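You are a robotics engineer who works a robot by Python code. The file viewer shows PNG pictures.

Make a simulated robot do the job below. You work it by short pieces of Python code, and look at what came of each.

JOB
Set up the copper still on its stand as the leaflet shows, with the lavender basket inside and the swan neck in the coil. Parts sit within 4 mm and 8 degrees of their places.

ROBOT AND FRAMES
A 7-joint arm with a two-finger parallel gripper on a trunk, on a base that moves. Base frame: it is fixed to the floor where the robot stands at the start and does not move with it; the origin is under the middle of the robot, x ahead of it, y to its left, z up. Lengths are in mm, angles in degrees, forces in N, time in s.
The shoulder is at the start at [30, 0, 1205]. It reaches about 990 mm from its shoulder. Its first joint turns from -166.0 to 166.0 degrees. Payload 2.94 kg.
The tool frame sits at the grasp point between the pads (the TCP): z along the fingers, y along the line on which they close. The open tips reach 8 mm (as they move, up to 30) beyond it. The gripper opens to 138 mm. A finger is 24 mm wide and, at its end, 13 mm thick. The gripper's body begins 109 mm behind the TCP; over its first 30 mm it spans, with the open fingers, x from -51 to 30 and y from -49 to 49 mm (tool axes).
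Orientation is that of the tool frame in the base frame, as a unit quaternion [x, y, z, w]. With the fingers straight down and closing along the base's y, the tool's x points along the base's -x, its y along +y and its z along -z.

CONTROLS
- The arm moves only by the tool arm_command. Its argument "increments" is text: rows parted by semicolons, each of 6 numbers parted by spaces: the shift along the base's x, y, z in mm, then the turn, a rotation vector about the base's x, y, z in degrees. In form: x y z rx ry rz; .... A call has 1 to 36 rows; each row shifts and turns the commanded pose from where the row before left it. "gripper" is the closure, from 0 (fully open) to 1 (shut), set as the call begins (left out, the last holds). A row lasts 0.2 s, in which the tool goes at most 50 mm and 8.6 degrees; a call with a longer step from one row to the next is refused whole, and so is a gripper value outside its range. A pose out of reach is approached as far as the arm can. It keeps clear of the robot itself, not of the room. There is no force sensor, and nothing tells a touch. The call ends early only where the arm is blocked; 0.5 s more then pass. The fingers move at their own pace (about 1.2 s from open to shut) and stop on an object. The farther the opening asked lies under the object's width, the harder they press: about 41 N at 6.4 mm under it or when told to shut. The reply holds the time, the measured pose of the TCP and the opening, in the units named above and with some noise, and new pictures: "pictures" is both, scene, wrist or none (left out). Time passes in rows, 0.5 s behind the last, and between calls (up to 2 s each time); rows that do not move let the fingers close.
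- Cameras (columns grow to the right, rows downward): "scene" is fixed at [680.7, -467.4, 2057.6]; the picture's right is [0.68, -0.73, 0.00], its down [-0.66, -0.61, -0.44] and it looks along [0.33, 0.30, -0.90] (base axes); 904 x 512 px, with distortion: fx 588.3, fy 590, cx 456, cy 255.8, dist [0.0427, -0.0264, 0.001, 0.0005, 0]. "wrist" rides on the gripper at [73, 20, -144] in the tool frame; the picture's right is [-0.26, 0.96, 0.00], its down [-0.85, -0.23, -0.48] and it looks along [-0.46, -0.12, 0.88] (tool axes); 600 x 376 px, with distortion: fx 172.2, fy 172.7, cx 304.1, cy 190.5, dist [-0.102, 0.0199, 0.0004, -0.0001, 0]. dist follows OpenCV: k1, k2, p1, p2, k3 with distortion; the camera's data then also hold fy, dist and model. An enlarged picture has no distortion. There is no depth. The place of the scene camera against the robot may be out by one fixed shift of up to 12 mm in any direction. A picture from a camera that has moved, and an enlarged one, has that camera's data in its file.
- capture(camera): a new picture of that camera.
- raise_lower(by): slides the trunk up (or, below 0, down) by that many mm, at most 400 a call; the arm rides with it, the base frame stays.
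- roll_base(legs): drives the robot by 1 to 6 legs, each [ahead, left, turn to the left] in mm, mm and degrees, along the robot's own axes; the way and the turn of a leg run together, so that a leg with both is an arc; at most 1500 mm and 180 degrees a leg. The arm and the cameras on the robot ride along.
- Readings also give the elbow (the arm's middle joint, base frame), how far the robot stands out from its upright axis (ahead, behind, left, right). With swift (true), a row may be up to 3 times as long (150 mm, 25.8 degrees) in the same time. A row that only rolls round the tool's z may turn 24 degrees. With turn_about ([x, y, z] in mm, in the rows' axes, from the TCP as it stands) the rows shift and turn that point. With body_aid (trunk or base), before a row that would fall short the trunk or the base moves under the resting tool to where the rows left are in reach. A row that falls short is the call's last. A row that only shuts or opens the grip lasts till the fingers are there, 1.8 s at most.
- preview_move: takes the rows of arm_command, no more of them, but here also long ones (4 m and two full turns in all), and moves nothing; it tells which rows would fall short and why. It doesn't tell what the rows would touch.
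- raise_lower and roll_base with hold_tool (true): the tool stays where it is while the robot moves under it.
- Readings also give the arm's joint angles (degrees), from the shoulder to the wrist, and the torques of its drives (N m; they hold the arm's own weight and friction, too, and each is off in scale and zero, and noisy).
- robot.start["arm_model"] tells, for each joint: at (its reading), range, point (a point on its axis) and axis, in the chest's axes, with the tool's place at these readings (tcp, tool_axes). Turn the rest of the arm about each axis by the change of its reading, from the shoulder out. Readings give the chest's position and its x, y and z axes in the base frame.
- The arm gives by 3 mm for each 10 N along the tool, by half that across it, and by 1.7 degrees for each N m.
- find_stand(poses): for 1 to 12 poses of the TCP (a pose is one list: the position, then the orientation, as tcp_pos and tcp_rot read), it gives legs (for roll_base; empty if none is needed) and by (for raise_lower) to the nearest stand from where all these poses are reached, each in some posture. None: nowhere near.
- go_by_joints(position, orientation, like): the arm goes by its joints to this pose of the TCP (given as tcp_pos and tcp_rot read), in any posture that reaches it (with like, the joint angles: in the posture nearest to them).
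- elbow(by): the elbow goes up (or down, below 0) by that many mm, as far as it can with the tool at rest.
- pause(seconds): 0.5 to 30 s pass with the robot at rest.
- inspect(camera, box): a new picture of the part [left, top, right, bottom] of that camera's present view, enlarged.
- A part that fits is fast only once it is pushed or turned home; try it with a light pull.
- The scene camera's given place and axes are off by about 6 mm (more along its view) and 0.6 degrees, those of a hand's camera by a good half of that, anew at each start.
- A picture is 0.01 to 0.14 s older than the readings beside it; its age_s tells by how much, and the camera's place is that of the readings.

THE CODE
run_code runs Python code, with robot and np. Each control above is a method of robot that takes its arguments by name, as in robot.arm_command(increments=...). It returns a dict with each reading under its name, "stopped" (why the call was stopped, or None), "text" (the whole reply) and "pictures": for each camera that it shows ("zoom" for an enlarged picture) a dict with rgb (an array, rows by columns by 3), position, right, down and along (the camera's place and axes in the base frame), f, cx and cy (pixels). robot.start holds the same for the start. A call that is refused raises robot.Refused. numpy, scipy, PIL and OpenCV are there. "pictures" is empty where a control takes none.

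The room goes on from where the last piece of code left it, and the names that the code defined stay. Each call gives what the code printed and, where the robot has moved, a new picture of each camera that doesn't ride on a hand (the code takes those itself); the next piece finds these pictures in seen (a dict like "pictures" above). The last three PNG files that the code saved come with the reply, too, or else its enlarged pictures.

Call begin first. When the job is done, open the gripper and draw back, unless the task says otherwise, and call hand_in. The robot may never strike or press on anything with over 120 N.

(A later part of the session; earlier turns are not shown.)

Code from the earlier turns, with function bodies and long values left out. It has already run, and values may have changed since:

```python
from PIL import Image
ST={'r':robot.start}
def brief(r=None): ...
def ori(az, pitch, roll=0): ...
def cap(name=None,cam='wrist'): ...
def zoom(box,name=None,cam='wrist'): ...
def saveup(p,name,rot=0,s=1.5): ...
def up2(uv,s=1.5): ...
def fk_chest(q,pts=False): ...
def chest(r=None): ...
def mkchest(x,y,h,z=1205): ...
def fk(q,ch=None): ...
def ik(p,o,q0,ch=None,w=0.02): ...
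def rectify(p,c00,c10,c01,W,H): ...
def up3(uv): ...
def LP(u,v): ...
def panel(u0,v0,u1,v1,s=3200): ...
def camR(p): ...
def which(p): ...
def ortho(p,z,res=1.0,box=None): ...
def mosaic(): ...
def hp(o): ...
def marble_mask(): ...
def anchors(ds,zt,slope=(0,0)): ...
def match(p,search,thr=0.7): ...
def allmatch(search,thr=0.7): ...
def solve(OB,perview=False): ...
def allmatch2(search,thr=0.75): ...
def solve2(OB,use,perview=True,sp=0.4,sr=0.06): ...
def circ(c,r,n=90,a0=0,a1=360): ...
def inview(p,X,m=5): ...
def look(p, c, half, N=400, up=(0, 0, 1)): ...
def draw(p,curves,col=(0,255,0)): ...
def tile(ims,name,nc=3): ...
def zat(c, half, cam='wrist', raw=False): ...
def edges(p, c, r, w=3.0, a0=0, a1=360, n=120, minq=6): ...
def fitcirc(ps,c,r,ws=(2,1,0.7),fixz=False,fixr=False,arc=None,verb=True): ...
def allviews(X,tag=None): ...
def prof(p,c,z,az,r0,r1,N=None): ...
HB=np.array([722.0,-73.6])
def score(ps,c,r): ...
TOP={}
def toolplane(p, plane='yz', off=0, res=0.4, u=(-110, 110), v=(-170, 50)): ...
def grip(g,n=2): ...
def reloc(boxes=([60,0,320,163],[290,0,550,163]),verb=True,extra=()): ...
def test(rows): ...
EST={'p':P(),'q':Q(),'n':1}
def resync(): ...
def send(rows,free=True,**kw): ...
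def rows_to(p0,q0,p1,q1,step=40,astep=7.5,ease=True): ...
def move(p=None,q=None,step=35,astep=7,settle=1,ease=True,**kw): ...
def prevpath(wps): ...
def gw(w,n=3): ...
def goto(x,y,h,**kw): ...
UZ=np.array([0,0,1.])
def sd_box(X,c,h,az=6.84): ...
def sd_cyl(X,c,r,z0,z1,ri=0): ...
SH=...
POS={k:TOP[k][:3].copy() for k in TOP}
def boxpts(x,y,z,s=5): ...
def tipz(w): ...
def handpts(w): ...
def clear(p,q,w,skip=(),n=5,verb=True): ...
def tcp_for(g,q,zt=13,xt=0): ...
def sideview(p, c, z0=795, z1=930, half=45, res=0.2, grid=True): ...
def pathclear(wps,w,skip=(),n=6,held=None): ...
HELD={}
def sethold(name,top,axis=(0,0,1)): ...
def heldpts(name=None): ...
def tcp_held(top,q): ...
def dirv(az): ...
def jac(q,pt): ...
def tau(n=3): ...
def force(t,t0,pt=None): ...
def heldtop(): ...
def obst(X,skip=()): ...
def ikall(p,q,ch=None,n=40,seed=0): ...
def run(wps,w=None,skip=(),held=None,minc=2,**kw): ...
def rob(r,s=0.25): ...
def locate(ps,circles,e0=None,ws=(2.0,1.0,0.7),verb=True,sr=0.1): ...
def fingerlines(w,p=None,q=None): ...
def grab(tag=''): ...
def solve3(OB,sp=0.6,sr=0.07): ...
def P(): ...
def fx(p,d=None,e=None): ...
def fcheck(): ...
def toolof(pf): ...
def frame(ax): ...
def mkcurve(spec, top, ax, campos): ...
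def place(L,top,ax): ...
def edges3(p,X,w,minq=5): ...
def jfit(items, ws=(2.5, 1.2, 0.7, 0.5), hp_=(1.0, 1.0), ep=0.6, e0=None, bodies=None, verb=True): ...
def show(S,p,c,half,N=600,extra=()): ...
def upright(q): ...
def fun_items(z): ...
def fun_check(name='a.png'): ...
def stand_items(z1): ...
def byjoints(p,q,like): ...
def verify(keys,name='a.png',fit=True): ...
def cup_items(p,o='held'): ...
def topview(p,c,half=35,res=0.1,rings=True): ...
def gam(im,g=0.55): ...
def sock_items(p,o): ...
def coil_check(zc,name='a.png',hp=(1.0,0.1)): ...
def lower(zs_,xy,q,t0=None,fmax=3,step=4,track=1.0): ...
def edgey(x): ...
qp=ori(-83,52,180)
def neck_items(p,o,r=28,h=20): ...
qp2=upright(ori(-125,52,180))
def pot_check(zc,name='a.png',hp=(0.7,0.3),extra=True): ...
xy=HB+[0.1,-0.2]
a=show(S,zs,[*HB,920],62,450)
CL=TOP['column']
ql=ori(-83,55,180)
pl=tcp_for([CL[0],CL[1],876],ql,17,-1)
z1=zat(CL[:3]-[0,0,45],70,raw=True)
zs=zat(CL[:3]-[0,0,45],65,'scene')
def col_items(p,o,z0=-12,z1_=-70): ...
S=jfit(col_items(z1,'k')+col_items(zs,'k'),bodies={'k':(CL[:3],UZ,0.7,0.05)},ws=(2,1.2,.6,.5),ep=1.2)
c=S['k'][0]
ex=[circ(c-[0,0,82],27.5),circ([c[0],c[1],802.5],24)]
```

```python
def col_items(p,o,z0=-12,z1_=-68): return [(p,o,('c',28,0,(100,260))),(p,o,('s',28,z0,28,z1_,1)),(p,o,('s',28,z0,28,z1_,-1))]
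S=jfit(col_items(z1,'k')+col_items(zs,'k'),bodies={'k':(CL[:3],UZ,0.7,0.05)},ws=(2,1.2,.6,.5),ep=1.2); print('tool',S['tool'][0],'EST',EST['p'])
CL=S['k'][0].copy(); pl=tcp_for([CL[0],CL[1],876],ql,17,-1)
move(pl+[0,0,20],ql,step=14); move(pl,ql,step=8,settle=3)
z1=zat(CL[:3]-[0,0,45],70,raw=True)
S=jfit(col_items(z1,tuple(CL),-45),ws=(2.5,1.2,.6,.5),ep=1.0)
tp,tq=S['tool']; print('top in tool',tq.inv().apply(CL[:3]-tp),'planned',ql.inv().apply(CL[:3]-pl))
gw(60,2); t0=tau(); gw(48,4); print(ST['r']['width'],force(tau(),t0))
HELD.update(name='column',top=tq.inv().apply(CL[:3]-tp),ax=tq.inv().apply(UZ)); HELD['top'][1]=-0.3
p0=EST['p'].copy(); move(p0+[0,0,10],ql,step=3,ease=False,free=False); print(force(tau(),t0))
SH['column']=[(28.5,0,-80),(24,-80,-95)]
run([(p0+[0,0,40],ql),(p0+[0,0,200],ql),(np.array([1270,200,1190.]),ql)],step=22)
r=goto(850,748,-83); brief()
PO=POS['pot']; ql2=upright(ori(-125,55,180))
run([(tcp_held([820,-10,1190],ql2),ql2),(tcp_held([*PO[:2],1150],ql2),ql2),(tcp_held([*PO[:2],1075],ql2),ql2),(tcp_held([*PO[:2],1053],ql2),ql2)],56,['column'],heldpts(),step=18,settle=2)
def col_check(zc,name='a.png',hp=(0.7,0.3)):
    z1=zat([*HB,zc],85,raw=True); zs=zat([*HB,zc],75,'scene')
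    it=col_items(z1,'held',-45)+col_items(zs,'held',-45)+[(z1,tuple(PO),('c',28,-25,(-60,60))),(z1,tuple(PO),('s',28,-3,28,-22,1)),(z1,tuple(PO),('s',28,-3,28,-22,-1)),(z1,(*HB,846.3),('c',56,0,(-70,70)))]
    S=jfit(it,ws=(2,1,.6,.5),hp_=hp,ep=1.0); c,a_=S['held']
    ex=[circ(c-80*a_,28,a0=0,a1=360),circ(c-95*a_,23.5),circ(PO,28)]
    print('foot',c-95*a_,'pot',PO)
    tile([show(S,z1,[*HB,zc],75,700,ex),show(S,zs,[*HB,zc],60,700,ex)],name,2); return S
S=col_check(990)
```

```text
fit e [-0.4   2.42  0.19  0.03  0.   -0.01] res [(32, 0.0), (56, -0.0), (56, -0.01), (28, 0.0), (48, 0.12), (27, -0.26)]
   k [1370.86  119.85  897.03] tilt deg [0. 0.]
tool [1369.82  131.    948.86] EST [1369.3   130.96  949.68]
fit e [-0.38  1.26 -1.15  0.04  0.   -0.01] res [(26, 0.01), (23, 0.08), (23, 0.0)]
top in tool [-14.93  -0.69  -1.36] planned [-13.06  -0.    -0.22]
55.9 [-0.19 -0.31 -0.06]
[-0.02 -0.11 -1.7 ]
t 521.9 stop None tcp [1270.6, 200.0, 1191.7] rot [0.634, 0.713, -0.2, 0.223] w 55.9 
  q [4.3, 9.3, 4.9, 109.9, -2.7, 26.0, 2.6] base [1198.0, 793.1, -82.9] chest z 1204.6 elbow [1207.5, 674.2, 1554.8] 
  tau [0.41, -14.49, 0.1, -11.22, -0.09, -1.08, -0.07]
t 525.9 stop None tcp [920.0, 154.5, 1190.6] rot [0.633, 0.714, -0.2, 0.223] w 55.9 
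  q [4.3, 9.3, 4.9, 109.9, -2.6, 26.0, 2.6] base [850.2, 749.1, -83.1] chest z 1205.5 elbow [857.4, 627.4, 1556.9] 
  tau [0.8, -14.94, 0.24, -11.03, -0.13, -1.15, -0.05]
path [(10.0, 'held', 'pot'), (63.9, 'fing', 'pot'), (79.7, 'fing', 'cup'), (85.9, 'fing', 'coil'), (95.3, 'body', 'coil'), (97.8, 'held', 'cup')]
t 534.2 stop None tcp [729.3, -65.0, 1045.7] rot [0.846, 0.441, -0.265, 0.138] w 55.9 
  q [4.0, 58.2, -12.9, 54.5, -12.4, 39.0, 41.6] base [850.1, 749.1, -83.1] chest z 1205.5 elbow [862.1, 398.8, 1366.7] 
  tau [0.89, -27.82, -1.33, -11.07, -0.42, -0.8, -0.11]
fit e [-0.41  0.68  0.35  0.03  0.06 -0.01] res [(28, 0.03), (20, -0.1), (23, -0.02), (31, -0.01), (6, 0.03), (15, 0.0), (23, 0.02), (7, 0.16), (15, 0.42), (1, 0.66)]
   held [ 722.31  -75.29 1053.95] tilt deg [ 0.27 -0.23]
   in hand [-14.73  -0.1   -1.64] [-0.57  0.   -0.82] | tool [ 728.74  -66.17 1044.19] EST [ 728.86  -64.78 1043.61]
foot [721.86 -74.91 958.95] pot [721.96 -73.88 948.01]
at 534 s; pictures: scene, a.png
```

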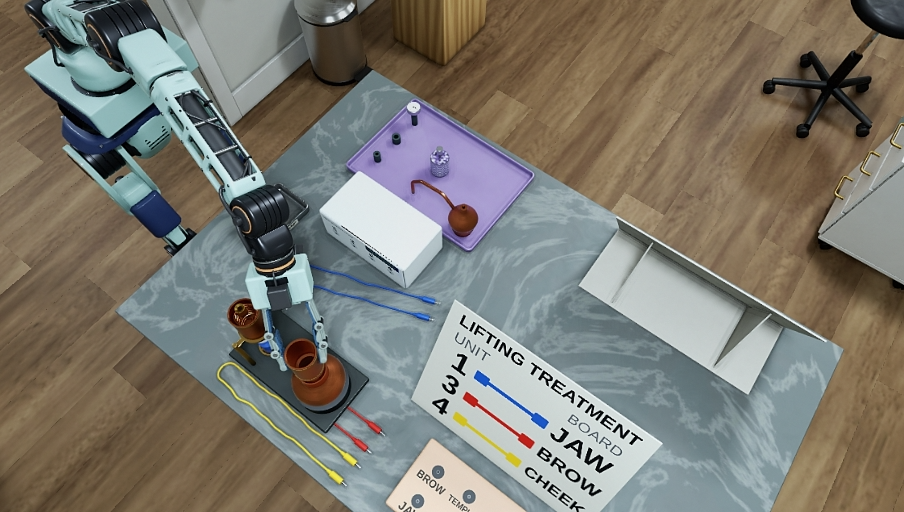

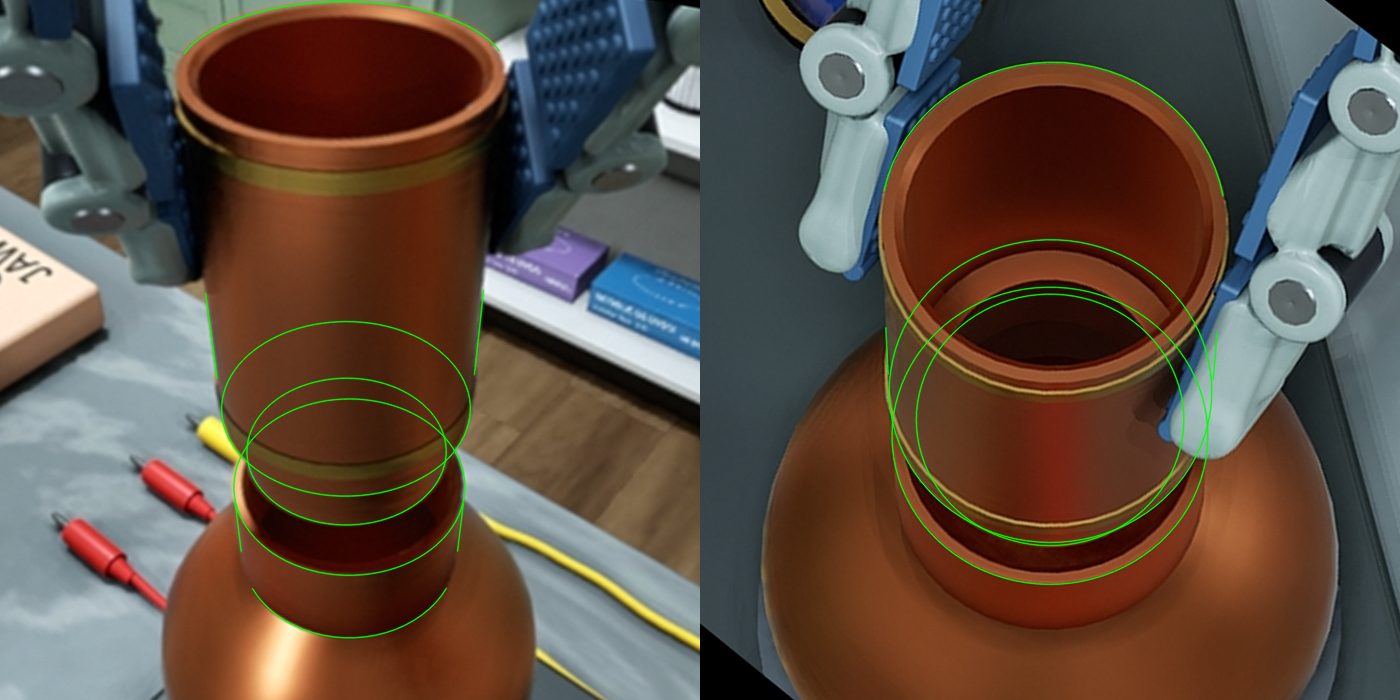

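```python
HELD['top']=S['local'][0]; xy=PO[:2]+[0.3,-0.1]
t0=lower([1049,1045.5,1043,1040.5,1038,1035,1032,1030,1028.5,1027,1025.5],xy,ql2,fmax=2.5)
S=col_check(975)
```

```text
z 1049 top read [ 721.29  -74.03 1048.49] F [ 0.01  0.19 -0.02] w 55.9
z 1045.5 top read [ 722.19  -74.63 1043.89] F [ 0.06 -0.03  0.26] w 55.9
z 1043 top read [ 722.63  -73.95 1042.6 ] F [-0.04 -0.26 -0.37] w 55.9
z 1040.5 top read [ 722.43  -74.9  1039.45] F [ 0.35  0.13 -0.22] w 55.9
z 1038 top read [ 722.23  -74.8  1037.15] F [0.58 0.63 0.41] w 55.9
z 1035 top read [ 722.33  -74.6  1035.75] F [-0.02  0.41  0.53] w 55.9
z 1032 top read [ 721.63  -74.2  1032.25] F [-0.26 -0.37 -0.33] w 55.9
z 1030 top read [ 722.53  -75.5  1029.35] F [0.39 0.59 0.45] w 55.9
z 1028.5 top read [ 722.95  -73.6  1028.46] F [-0.08  0.32  1.28] w 55.9
z 1027 top read [ 723.15  -73.15 1028.5 ] F [-0.73 -0.29  4.63] w 55.9
touch
fit e [-1.   -0.41  0.67 -0.01  0.04 -0.01] res [(30, -0.03), (21, -0.11), (23, 0.0), (32, 0.0), (5, 0.01), (19, 0.01), (23, 0.01), (11, 0.55), (19, -0.1), (2, 0.53)]
   held [ 721.89  -74.44 1028.32] tilt deg [0.48 0.31]
   in hand [-14.66  -0.16  -1.51] [-0.57  0.   -0.82] | tool [ 728.36  -65.44 1018.6 ] EST [ 728.71  -64.88 1017.23]
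foot [721.09 -74.95 933.32] pot [721.96 -73.88 948.01]
at 546 s; pictures: scene, a.png
```

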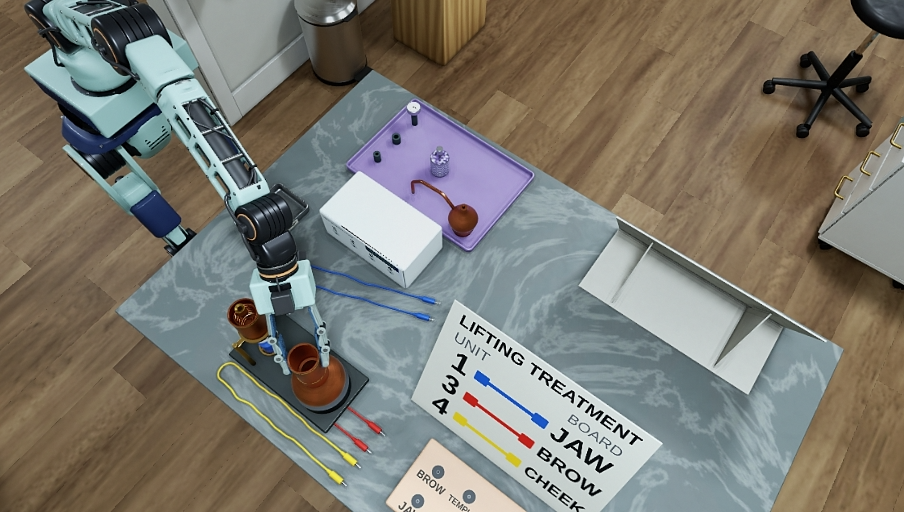

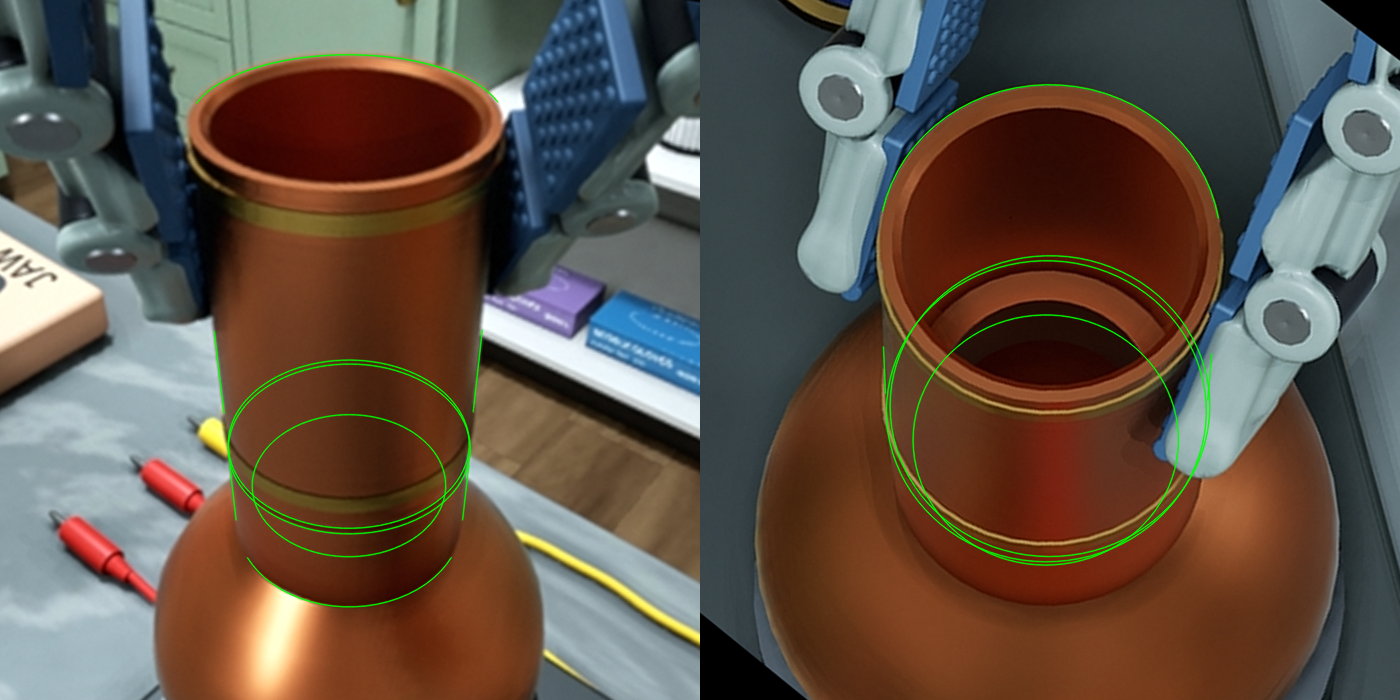

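```python
gw(59,3); gw(70,3); HELD.clear(); POS['column']=np.array([722.0,-74.2,1028.2])
move(EST['p']+[0,0,60],ql2,step=8)
run([(EST['p']+[0,0,70],ql2),(np.array([900,180,1200.]),ori(-90,55,180))],70,step=25)
zs=zat([*HB,1000],55,'scene')
S=jfit([(zs,'k',('c',28,0,(70,290))),(zs,'k',('s',28,-12,28,-68,1)),(zs,'k',('s',28,-12,28,-68,-1))],bodies={'k':(POS['column'],UZ,0.5,0.1)},ws=(1.2,.8,.5)); CO=S['k'][0].copy(); POS['column']=CO
for az in (0,180,90,270): print('top',az,prof(zs,CO,CO[2],az,20,31))
ex=[circ(CO-[0,0,74],24.3,a0=30,a1=160),circ(CO-[0,0,80],24.3,a0=30,a1=160)]
a=show(S,zs,[*HB,1005],42,650,ex)
BK=TOP['basket']; zb=zat(BK[:3]-[0,0,45],60,'scene')
ex=[circ(BK,8),circ(BK[:3]-[0,0,14],8),circ(BK[:3]-[0,0,34],23),circ([*BK[:2],802.3],23)]
tile([gam(a,0.7),draw(look(zb,BK[:3]-[0,0,45],52,650),ex)],'a.png',2)
```

```text
path [(30.9, 'fing', 'column'), (103.2, 'fing', 'cup'), (105.5, 'fing', 'coil'), (110.6, 'fing', 'pot'), (113.0, 'fing', 'board'), (200.7, 'fing', 'ring')]
t 554.9 stop None tcp [899.5, 180.4, 1202.8] rot [0.675, 0.674, -0.215, 0.211] w 70.2 
  q [-0.7, 4.5, -0.4, 114.0, -10.1, 26.9, 15.1] base [850.1, 749.0, -83.1] chest z 1205.5 elbow [859.6, 661.2, 1559.1] 
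  tau [0.74, -12.0, 0.15, -10.44, -0.05, -0.81, -0.09]
fit e [0. 0. 0. 0. 0. 0.] res [(39, 0.01), (53, -0.02), (44, 0.04)]
   k [ 721.61  -74.63 1028.07] tilt deg [-0.01  0.01]
top 0 [(21.5, 5), (23.5, 6), (24.25, 31), (26.0, 64), (28.25, -120), (28.75, 11)]
top 180 [(23.25, 6), (24.0, -5), (24.5, 43), (26.0, 49), (28.75, -125)]
top 90 [(24.0, 117), (26.0, 9), (28.0, -74)]
top 270 [(25.0, 52), (26.0, 119), (28.0, -93), (29.5, 143), (30.0, -158)]
at 555 s; pictures: scene, a.png
```

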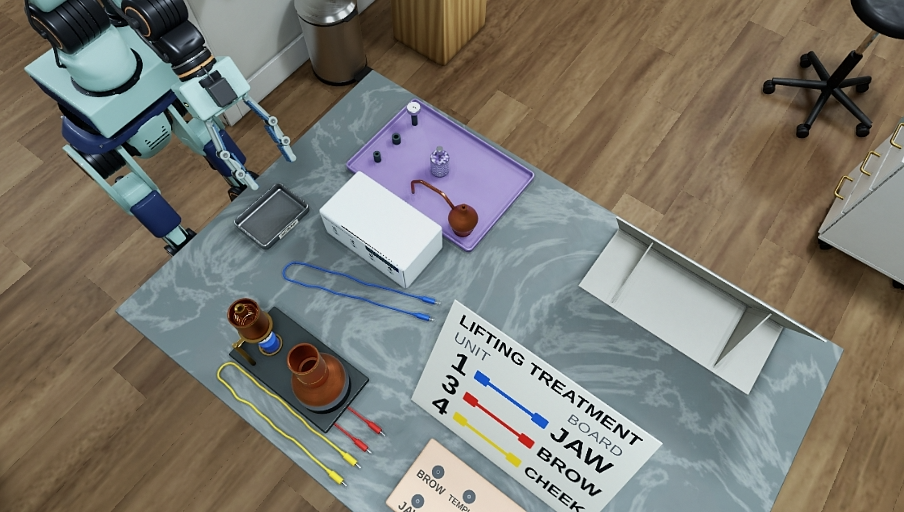

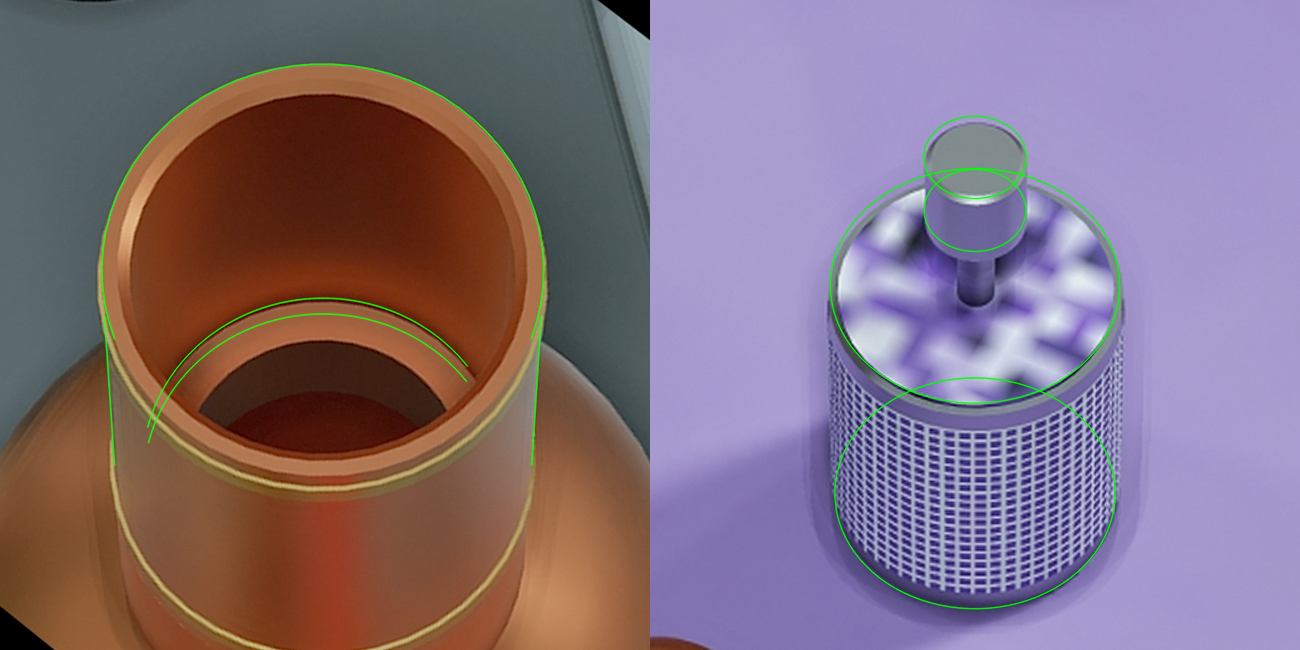

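```python
SH['basket']=[(8,0,-16),(3,-16,-37),(23.5,-37,-92)]
r=goto(1200,795,-83)
qn=ori(-83,55,180); pn=tcp_for([BK[0],BK[1],BK[2]-6],qn,25.5,6)
gw(30)
run([(pn+[0,0,200],qn),(pn+[0,0,30],qn)],30,step=25,settle=3)
def knob_items(p,o): return [(p,o,('s',8,-2,8,-14,1)),(p,o,('s',8,-2,8,-14,-1)),(p,o,('c',8,-16,(-50,50))),(p,o,('c',7,0,None))]
def bask_items(p,o): return [(p,o,('s',23.4,-44,23.4,-86,1)),(p,o,('s',23.4,-44,23.4,-86,-1)),(p,o,('c',23,-37,(-80,80)))]
z1=zat(BK[:3]-[0,0,45],65,raw=True); zs=zat(BK[:3]-[0,0,45],60,'scene')
S=jfit(knob_items(z1,'k')+knob_items(zs,'k')+bask_items(z1,'k')+bask_items(zs,'k'),bodies={'k':(BK[:3],UZ,0.7,0.05)},ws=(2,1.2,.6,.5),ep=1.2)
print('tool',S['tool'][0],'EST',EST['p'],'read',P())
c=S['k'][0]
tile([show(S,z1,c-[0,0,45],55,700),show(S,zs,c-[0,0,45],55,700)],'a.png',2)
```

```text
path [(18.2, 'fing', 'basket'), (98.2, 'fing', 'trayrim'), (108.2, 'fing', 'tray'), (112.5, 'fing', 'table'), (140.5, 'fing', 'head'), (157.3, 'fing', 'box')]
t 565.2 stop None tcp [1291.3, 146.7, 942.2] rot [0.633, 0.713, -0.2, 0.226] w 30.1 
  q [-4.5, 41.8, -3.3, 108.3, -8.2, -5.2, 11.1] base [1199.3, 792.9, -83.2] chest z 1205.7 elbow [1249.9, 504.8, 1453.0] 
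  tau [0.75, -19.96, -0.07, -7.22, -0.02, -0.79, -0.08]
fit e [-0.98  0.52 -0.84  0.01  0.03 -0.01] res [(12, 0.09), (11, -0.08), (20, -0.01), (62, -0.01), (11, -0.05), (7, -0.05), (20, 0.05), (33, 0.06), (39, -0.08), (40, 0.1), (30, -0.1), (35, 0.1), (36, 0.16), (30, -0.02)]
   k [1292.55  136.37  894.47] tilt deg [ 0.01 -0.02]
tool [1290.3   145.52  940.68] EST [1291.5   146.37  942.26] read [1291.27  146.37  941.15]
at 565 s; pictures: scene, a.png
```

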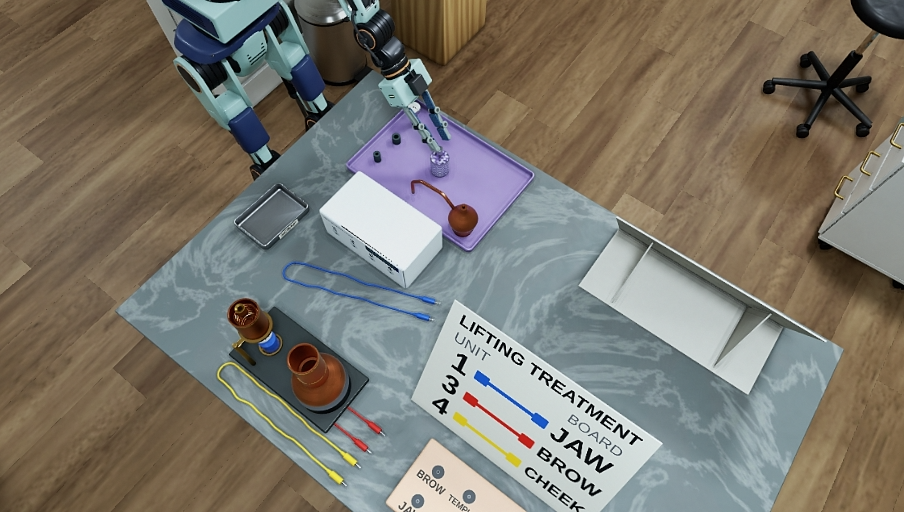

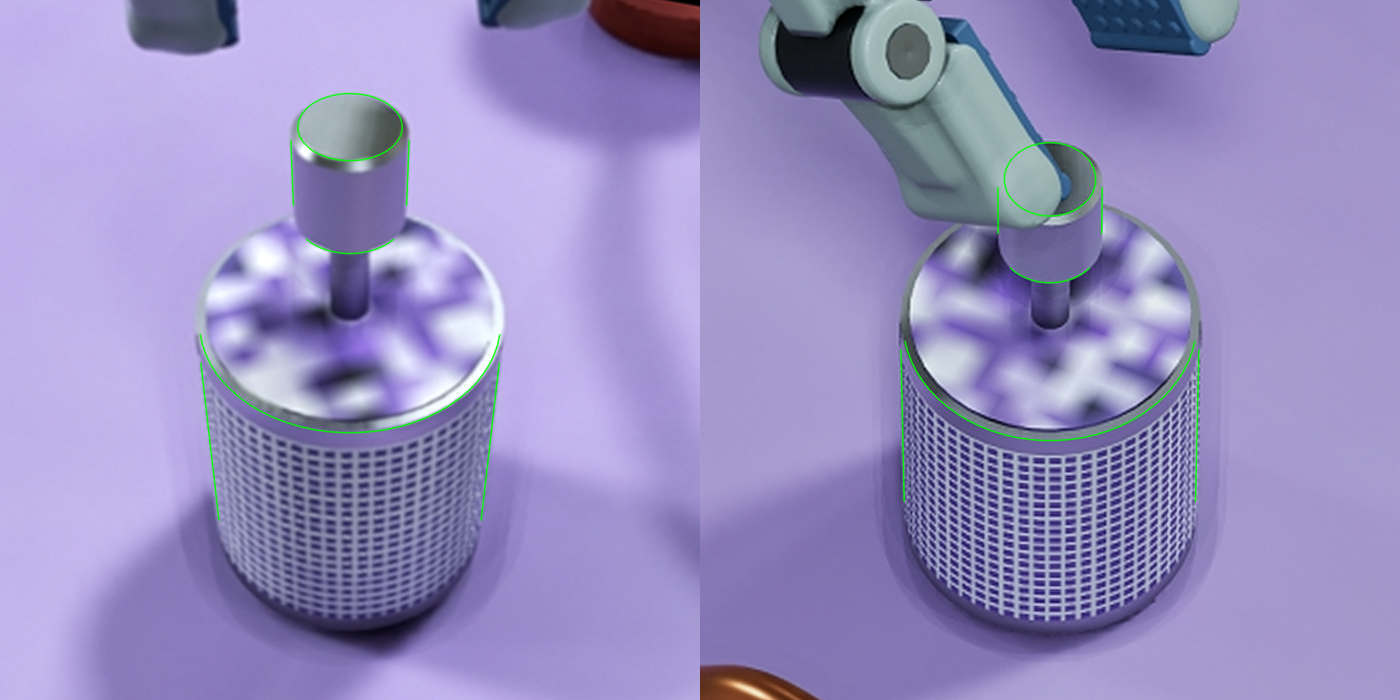

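```python
BK=S['k'][0].copy(); pn=tcp_for([BK[0],BK[1],BK[2]-6],qn,25.5,6)
def bask_items(p,o): return [(p,o,('s',23.6,-44,23.6,-86,1)),(p,o,('s',23.6,-44,23.6,-86,-1)),(p,o,('c',23.3,-37,(-80,80)))]
def settle_at(p,q,itemf,c,half,off=np.zeros(3),tol=0.9,n=5,step=8):
    # goes to p until the camera finds the tool there
    off=np.array(off,float)
    for i in range(n):
        if i: send([np.r_[0,0,2,0,0,0]],free=False)
        move(p+off,q,step=step,ease=False,settle=3,free=False)
        z1=zat(c,half,raw=True); S=jfit(itemf(z1),ws=(2.5,1.2,.6,.5),ep=1.0,verb=False); err=S['tool'][0]-p; print('off',off,'err',err)
        if np.abs(err).max()<tol: break
        off=off-err/(i+2)
    return S,z1
S,z1=settle_at(pn,qn,lambda z:knob_items(z,tuple(BK))+bask_items(z,tuple(BK)),BK-[0,0,45],65,off=[0.4,0.2,0.8])
tp,tq=S['tool']; a=show(S,z1,BK-[0,0,40],55,600)
gw(20,2); t0=tau(); gw(8,4); print(ST['r']['width'],force(tau(),t0))
HELD.update(name='basket',top=tq.inv().apply(BK-tp),ax=tq.inv().apply(UZ)); HELD['top'][1]=-0.2
p0=EST['p'].copy(); move(p0+[0,0,10],qn,step=3,ease=False,free=False); print(force(tau(),t0))
run([(p0+[0,0,60],qn)],step=15,settle=3)
z1=zat(heldtop()-[0,0,45],65,raw=True); zs=zat(heldtop()-[0,0,45],60,'scene')
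S=jfit(knob_items(z1,'held')+bask_items(z1,'held')+bask_items(zs,'held'),ws=(2,1.2,.6,.5),hp_=(0.5,1.0),ep=1.0); c=S['held'][0]
tile([a,show(S,z1,c-[0,0,45],55,600),show(S,zs,c-[0,0,45],55,600)],'a.png',3)
```

```text
off [0.4 0.2 0.8] err [0.53 0.53 0.17]
15.9 [ 0.05 -0.07  0.  ]
[-0.1   0.46  0.18]
t 574.9 stop None tcp [1292.0, 147.6, 974.3] rot [0.633, 0.714, -0.199, 0.222] w 15.9 
  q [-4.5, 37.6, -3.0, 108.6, -8.0, -0.8, 10.7] base [1199.3, 792.9, -83.2] chest z 1205.7 elbow [1245.6, 524.1, 1468.0] 
  tau [0.57, -19.39, -0.08, -7.9, -0.03, -0.95, -0.07]
fit e [-0.15  1.56  0.74  0.01  0.   -0.  ] res [(10, 0.05), (7, -0.16), (15, 0.0), (61, -0.01), (42, -0.01), (41, 0.0), (25, -0.24), (27, 0.1), (41, 0.04), (19, -0.04)]
   held [1294.19  138.96  956.47] tilt deg [0.25 0.13]
   in hand [ 2.14 -0.1  20.79] [-0.57  0.   -0.82] | tool [1293.18  148.99  974.78] EST [1291.82  146.47  973.51]
at 575 s; pictures: scene, a.png
```

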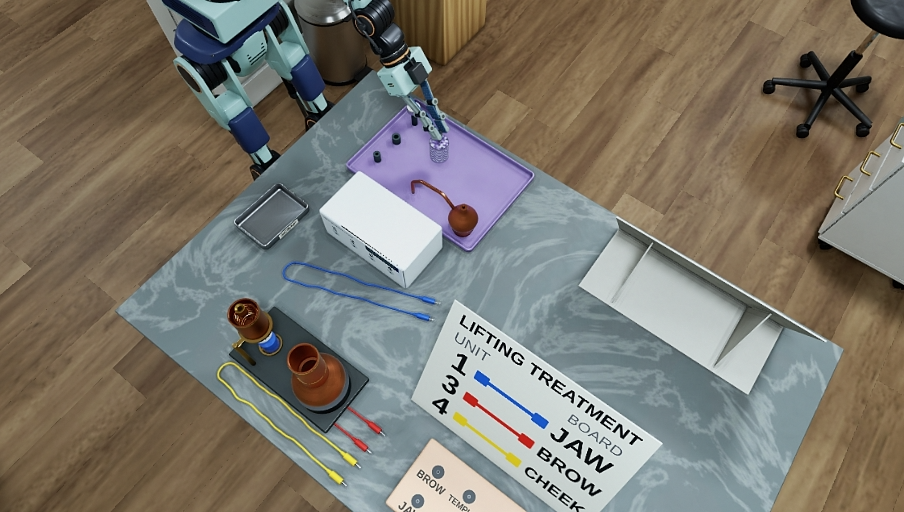

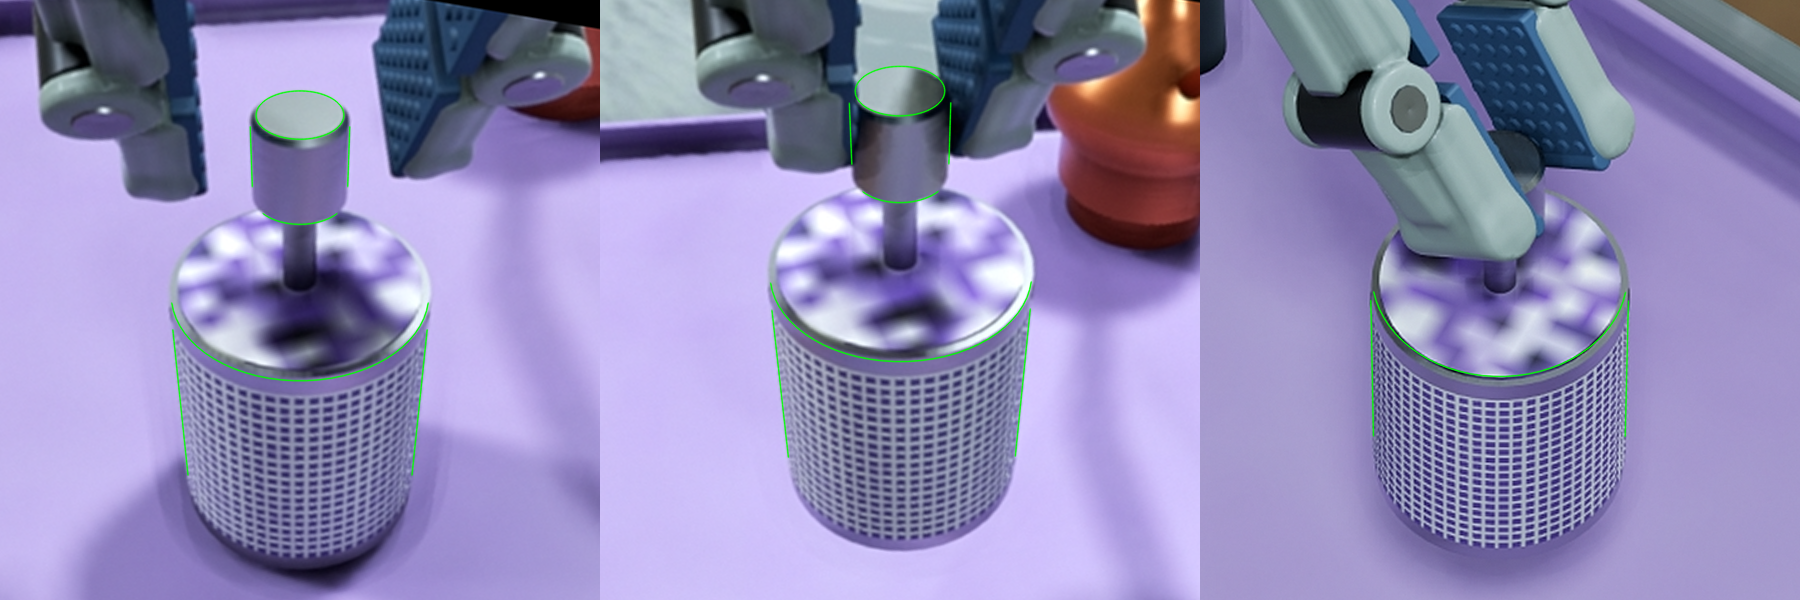

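```python
HELD['top']=S['local'][0]
run([(EST['p']+[0,0,130],qn),(np.array([1270,200,1200.]),qn)],step=22)
r=goto(820,744,-83); brief()
qn2=upright(ori(-102,55,180))
run([(tcp_held([780,0,1185],qn2),qn2),(tcp_held([*CO[:2],1170],qn2),qn2),(tcp_held([*CO[:2],1130],qn2),qn2)],16,['basket'],heldpts(),step=15,settle=2)
def bask_check(zc,name='a.png',hp=(0.5,0.5),body=True):
    z1=zat([*HB,zc],85,raw=True); zs=zat([*HB,zc],70,'scene')
    it=knob_items(z1,'held')+[(zs,'held',('c',7,0,(-90,90))),(zs,'held',('c',8,-16,(-50,50)))]
    if body: it+=bask_items(z1,'held')+bask_items(zs,'held')[:2]+[(zs,'held',('c',23.5,-92,(-50,50)))]
    for p in (z1,zs): it+=[(p,'col',('c',28,0,(-70,70))),(p,'col',('s',28,-12,28,-68,1)),(p,'col',('s',28,-12,28,-68,-1))]
    S=jfit(it,ws=(2,1,.6,.5),hp_=hp,ep=1.0,bodies={'col':(CO,UZ,0.4,0.1)}); c,a_=S['held']
    print('foot',c-92*a_,'col',S['col'][0])
    tile([show(S,z1,[*HB,zc],75,700),show(S,zs,[*HB,zc],55,700)],name,2); return S
S=bask_check(1060)
```

```text
t 579.0 stop None tcp [1269.6, 201.0, 1200.8] rot [0.63, 0.717, -0.198, 0.223] w 15.9 
  q [5.0, 8.6, 5.5, 108.9, -1.9, 27.8, 1.2] base [1199.3, 792.9, -83.2] chest z 1205.7 elbow [1208.1, 678.3, 1558.5] 
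  tau [0.39, -13.57, 0.26, -10.31, -0.11, -1.0, 0.0]
t 583.4 stop None tcp [889.0, 154.1, 1203.3] rot [0.633, 0.713, -0.2, 0.226] w 15.9 
  q [5.2, 8.4, 5.7, 109.3, -1.3, 27.2, 0.7] base [818.5, 747.9, -83.7] chest z 1204.3 elbow [827.0, 628.3, 1554.6] 
  tau [0.68, -13.96, 0.24, -10.3, -0.05, -0.97, -0.08]
path [(9.9, 'held', 'column'), (89.3, 'fing', 'column'), (90.0, 'held', 'pot'), (97.8, 'held', 'coil'), (100.5, 'held', 'cup'), (137.1, 'held', 'board')]
t 590.4 stop None tcp [722.9, -64.3, 1148.6] rot [0.741, 0.601, -0.233, 0.187] w 15.9 
  q [11.6, 47.0, -1.8, 57.3, -3.6, 41.2, 8.1] base [818.5, 747.9, -83.7] chest z 1204.3 elbow [795.4, 432.9, 1425.0] 
  tau [0.73, -24.52, -0.11, -11.15, -0.11, -0.86, -0.09]
fit e [-0.9   0.12 -0.48  0.03 -0.05 -0.01] res [(10, 0.38), (4, -0.48), (15, 0.11), (71, 0.1), (31, -0.0), (20, 0.08), (36, 0.02), (39, 0.26), (26, -0.1), (42, -0.07), (38, 0.14), (19, -0.13), (21, -0.02), (51, -0.01), (40, -0.12), (27, 0.12), (52, 0.0), (45, -0.07)]
   held [ 720.41  -74.29 1131.14] tilt deg [ 0.21 -0.39]
   col [ 721.43  -75.61 1027.83] tilt deg [-0.01 -0.02]
   in hand [ 1.91 -0.23 20.99] [-0.58  0.   -0.82] | tool [ 722.9   -64.18 1149.47] EST [ 723.61  -64.78 1148.13]
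foot [ 720.07  -73.66 1039.15] col [ 721.43  -75.61 1027.83]
at 590 s; pictures: scene, a.png
```

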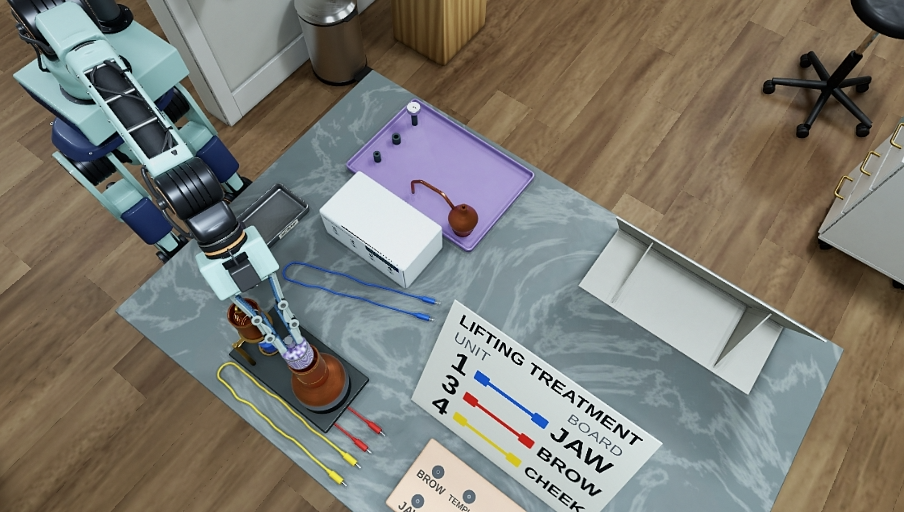

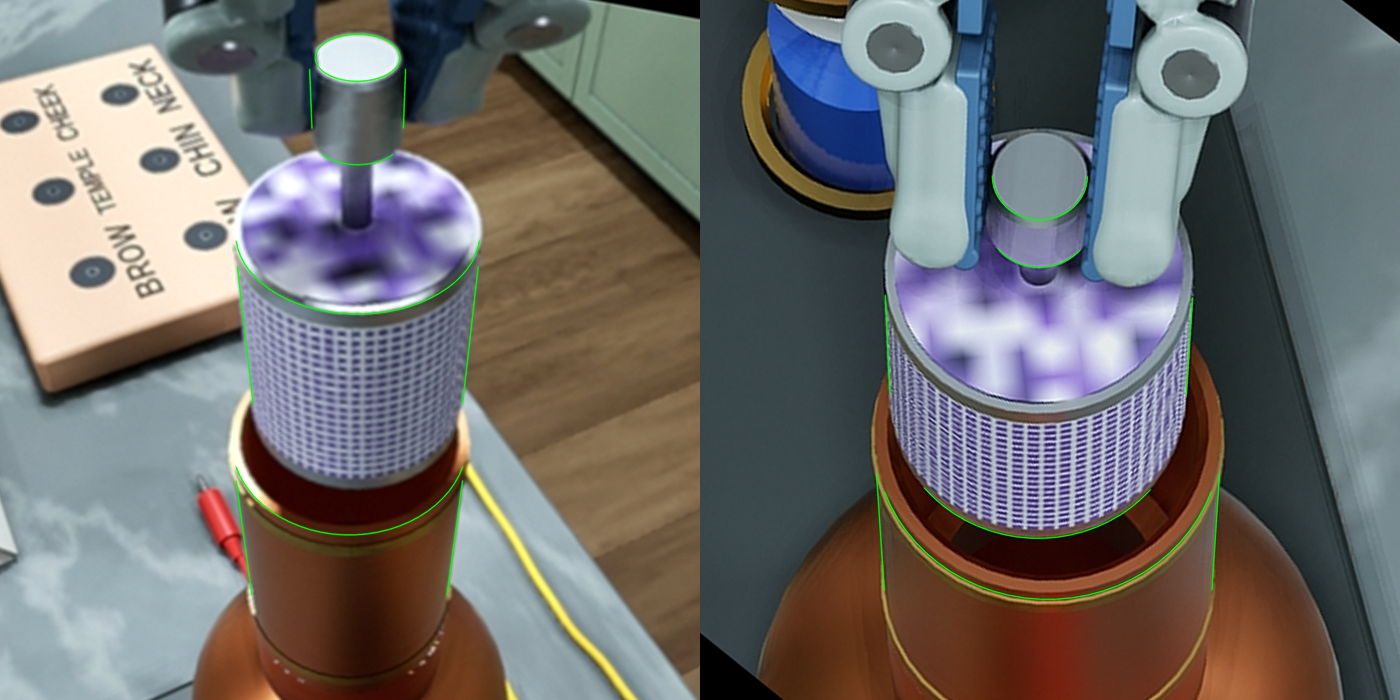

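```python
HELD['top']=S['local'][0]; xy=CO[:2]+[0.7,-0.6]
t0=lower([1126,1122.5,1120,1117.5,1114,1108,1100,1090,1080,1070,1060,1053,1049,1046.5,1045,1043.5,1042],xy,qn2,fmax=2.0,step=5)
S=bask_check(1020,body=False)
```

```text
z 1126 top read [ 721.54  -74.64 1125.62] F [ 0.06 -0.22 -0.13] w 15.9
z 1122.5 top read [ 723.24  -73.94 1122.62] F [0.05 0.19 0.24] w 15.9
z 1120 top read [ 722.64  -73.74 1118.42] F [-0.04  0.02 -0.11] w 15.9
z 1117.5 top read [ 722.74  -75.24 1116.32] F [-0.12 -0.09 -0.18] w 15.9
z 1114 top read [ 721.04  -75.84 1113.72] F [ 0.01  0.18 -0.01] w 15.9
z 1108 top read [ 721.54  -75.54 1107.42] F [0.1  0.27 0.47] w 15.9
z 1100 top read [ 721.94  -76.14 1099.22] F [-0.12 -0.71 -0.67] w 15.9
z 1090 top read [ 721.84  -75.34 1088.52] F [ 0.07 -0.13 -0.19] w 15.9
z 1080 top read [ 722.04  -75.64 1079.72] F [-0.03 -0.12 -0.14] w 15.9
z 1070 top read [ 721.74  -74.84 1069.52] F [0.07 0.11 0.18] w 15.9
z 1060 top read [ 721.74  -74.14 1059.42] F [0.02 0.24 0.23] w 15.9
z 1053 top read [ 721.94  -75.74 1052.82] F [-0.06  0.31  0.37] w 15.9
z 1049 top read [ 721.94  -74.84 1049.12] F [-0.08 -0.51 -0.44] w 15.9
z 1046.5 top read [ 722.04  -75.04 1045.12] F [0.09 0.4  0.23] w 15.9
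z 1045 top read [ 721.74  -75.04 1045.12] F [0.21 0.52 0.82] w 15.9
z 1043.5 top read [ 721.62  -75.   1045.15] F [-0.07 -0.1   1.77] w 15.9
z 1042 top read [ 721.68  -74.95 1045.08] F [0.01 0.68 5.28] w 15.9
touch
fit e [-0.48  0.73 -0.19  0.01 -0.   -0.01] res [(8, 0.06), (1, 0.8), (19, 0.01), (72, 0.1), (36, 0.01), (20, -0.03), (20, -0.0), (55, -0.01), (55, -0.01), (27, 0.14), (51, 0.08), (47, -0.05)]
   held [ 721.66  -73.99 1044.9 ] tilt deg [0.02 0.56]
   col [ 721.48  -75.58 1027.77] tilt deg [-0.01 -0.01]
   in hand [ 2.09 -0.24 20.93] [-0.57 -0.   -0.82] | tool [ 724.07  -63.97 1063.24] EST [ 724.75  -65.16 1060.35]
foot [721.63 -74.89 952.9 ] col [ 721.48  -75.58 1027.77]
at 611 s; pictures: scene, a.png
```

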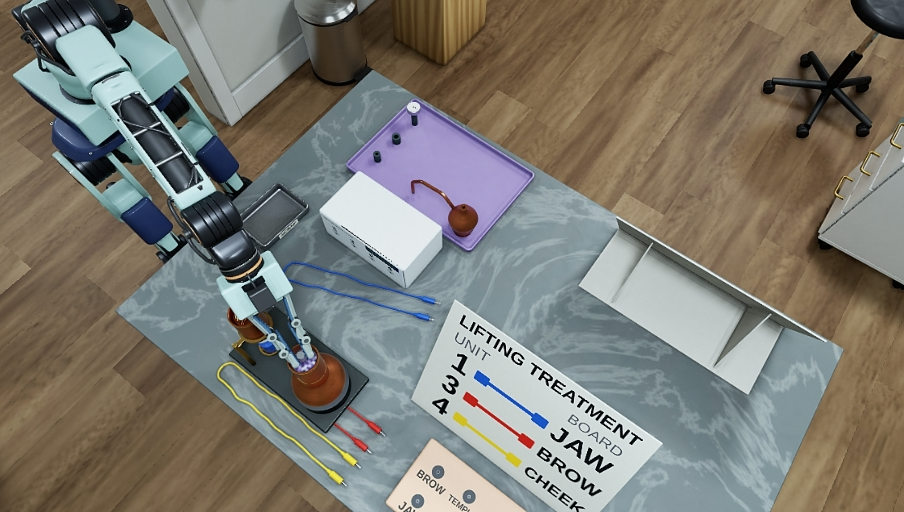

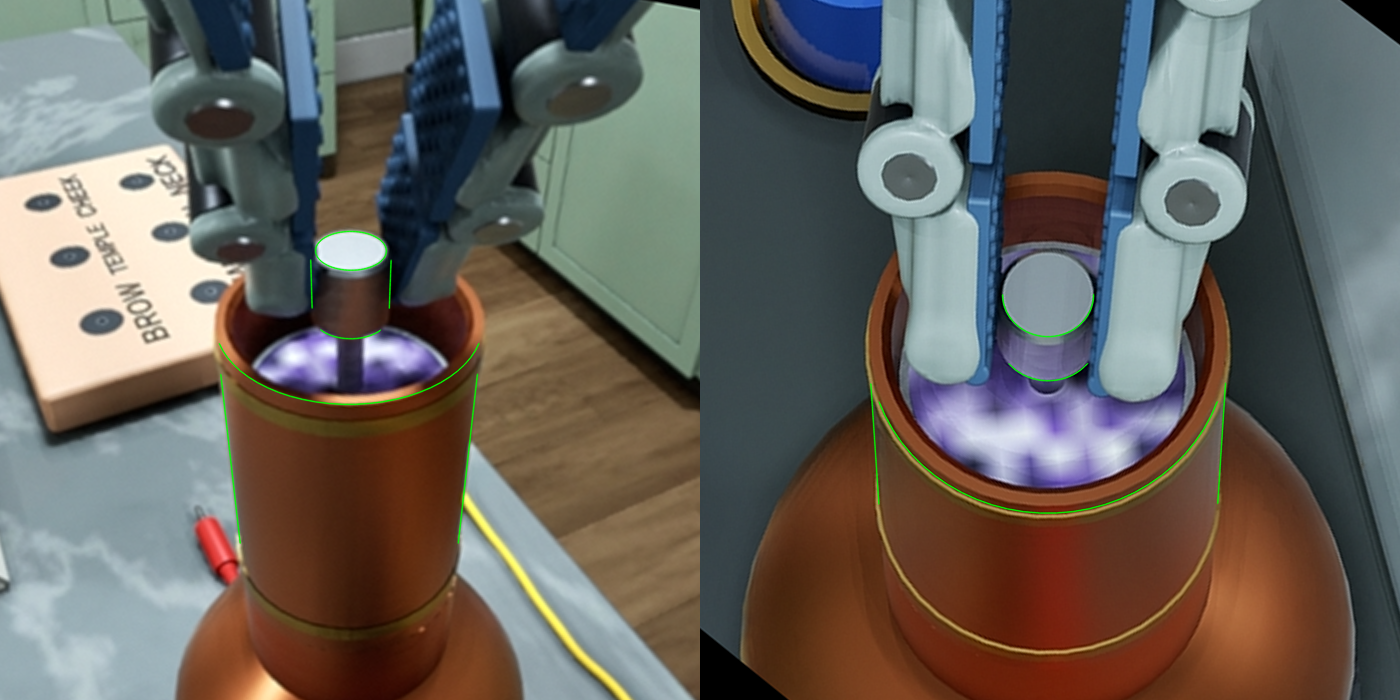

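```python
send([np.r_[0,0,2,0,0,0],np.zeros(6)],free=False)
gw(20,3); gw(27,3); HELD.clear(); POS['basket']=np.array([721.6,-74.5,1044.9])
move(EST['p']+[0,0,40],qn2,step=8)
run([(EST['p']+[0,20,70],qn2),(np.array([880,180,1200.]),ori(-90,55,180))],27,step=25)
zs=zat([*HB,1010],55,'scene')
S=jfit([(zs,'k',('c',28,0,(90,270))),(zs,'k',('s',28,-12,28,-68,1)),(zs,'k',('s',28,-12,28,-68,-1)),(zs,'b',('c',7,0,None))],bodies={'k':(CO,UZ,0.5,0.1),'b':(POS['basket'],UZ,0.5,0.1)},ws=(1.2,.8,.5)); CO=S['k'][0].copy(); POS['column']=CO
a=show(S,zs,[*HB,1010],45,500)
r=goto(1200,795,-83)
HD=TOP['head']; gw(90)
# side view of the head and its neck, from the tray's far side
qv=ori(-150,50,180); pv=np.array([1262,60,935.])
run([(pv+[0,40,200],ori(-120,52,180)),(pv+[0,0,100],qv),(pv,qv)],90,step=25,settle=3)
z1=zat([1198,55,865],125,raw=True); zs=zat([1198,55,860],115,'scene')
tile([look(fx(z1),[1198,55,865],115,750)['rgb'],look(zs,[1198,55,860],105,750)['rgb']],'a.png',2); Image.fromarray(a).save('b.png')
```

```text
path [(38.1, 'fing', 'basket'), (54.2, 'fing', 'column'), (132.4, 'fing', 'coil'), (134.2, 'fing', 'pot'), (134.7, 'fing', 'cup'), (258.5, 'fing', 'ring')]
t 620.0 stop None tcp [878.3, 180.3, 1201.4] rot [0.673, 0.676, -0.211, 0.212] w 26.5 
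  q [-1.6, 4.5, 0.1, 113.9, -10.0, 27.4, 15.6] base [818.5, 747.9, -83.7] chest z 1205.3 elbow [833.2, 658.7, 1559.2] 
  tau [0.95, -12.04, 0.32, -10.36, -0.09, -0.76, -0.1]
fit e [0. 0. 0. 0. 0. 0.] res [(35, 0.01), (49, -0.03), (31, 0.03), (70, -0.01)]
   k [ 721.56  -74.63 1028.12] tilt deg [-0.01  0.  ]
   b [ 721.24  -74.26 1044.97] tilt deg [0. 0.]
path [(54.2, 'fing', 'head'), (89.0, 'fing', 'box'), (94.9, 'fing', 'trayrim'), (104.9, 'fing', 'tray'), (302.3, 'fing', 'therm'), (317.0, 'fing', 'holder_therm')]
t 632.5 stop None tcp [1262.7, 61.2, 935.7] rot [0.908, 0.242, -0.332, 0.088] w 89.7 
  q [-22.1, 69.2, -21.9, 56.7, -24.7, 52.2, 96.9] base [1198.8, 792.6, -83.0] chest z 1205.2 elbow [1361.0, 458.6, 1302.3] 
  tau [0.52, -25.74, -2.49, -8.31, -0.73, 0.06, -0.08]
at 633 s; pictures: scene, a.png, b.png
```

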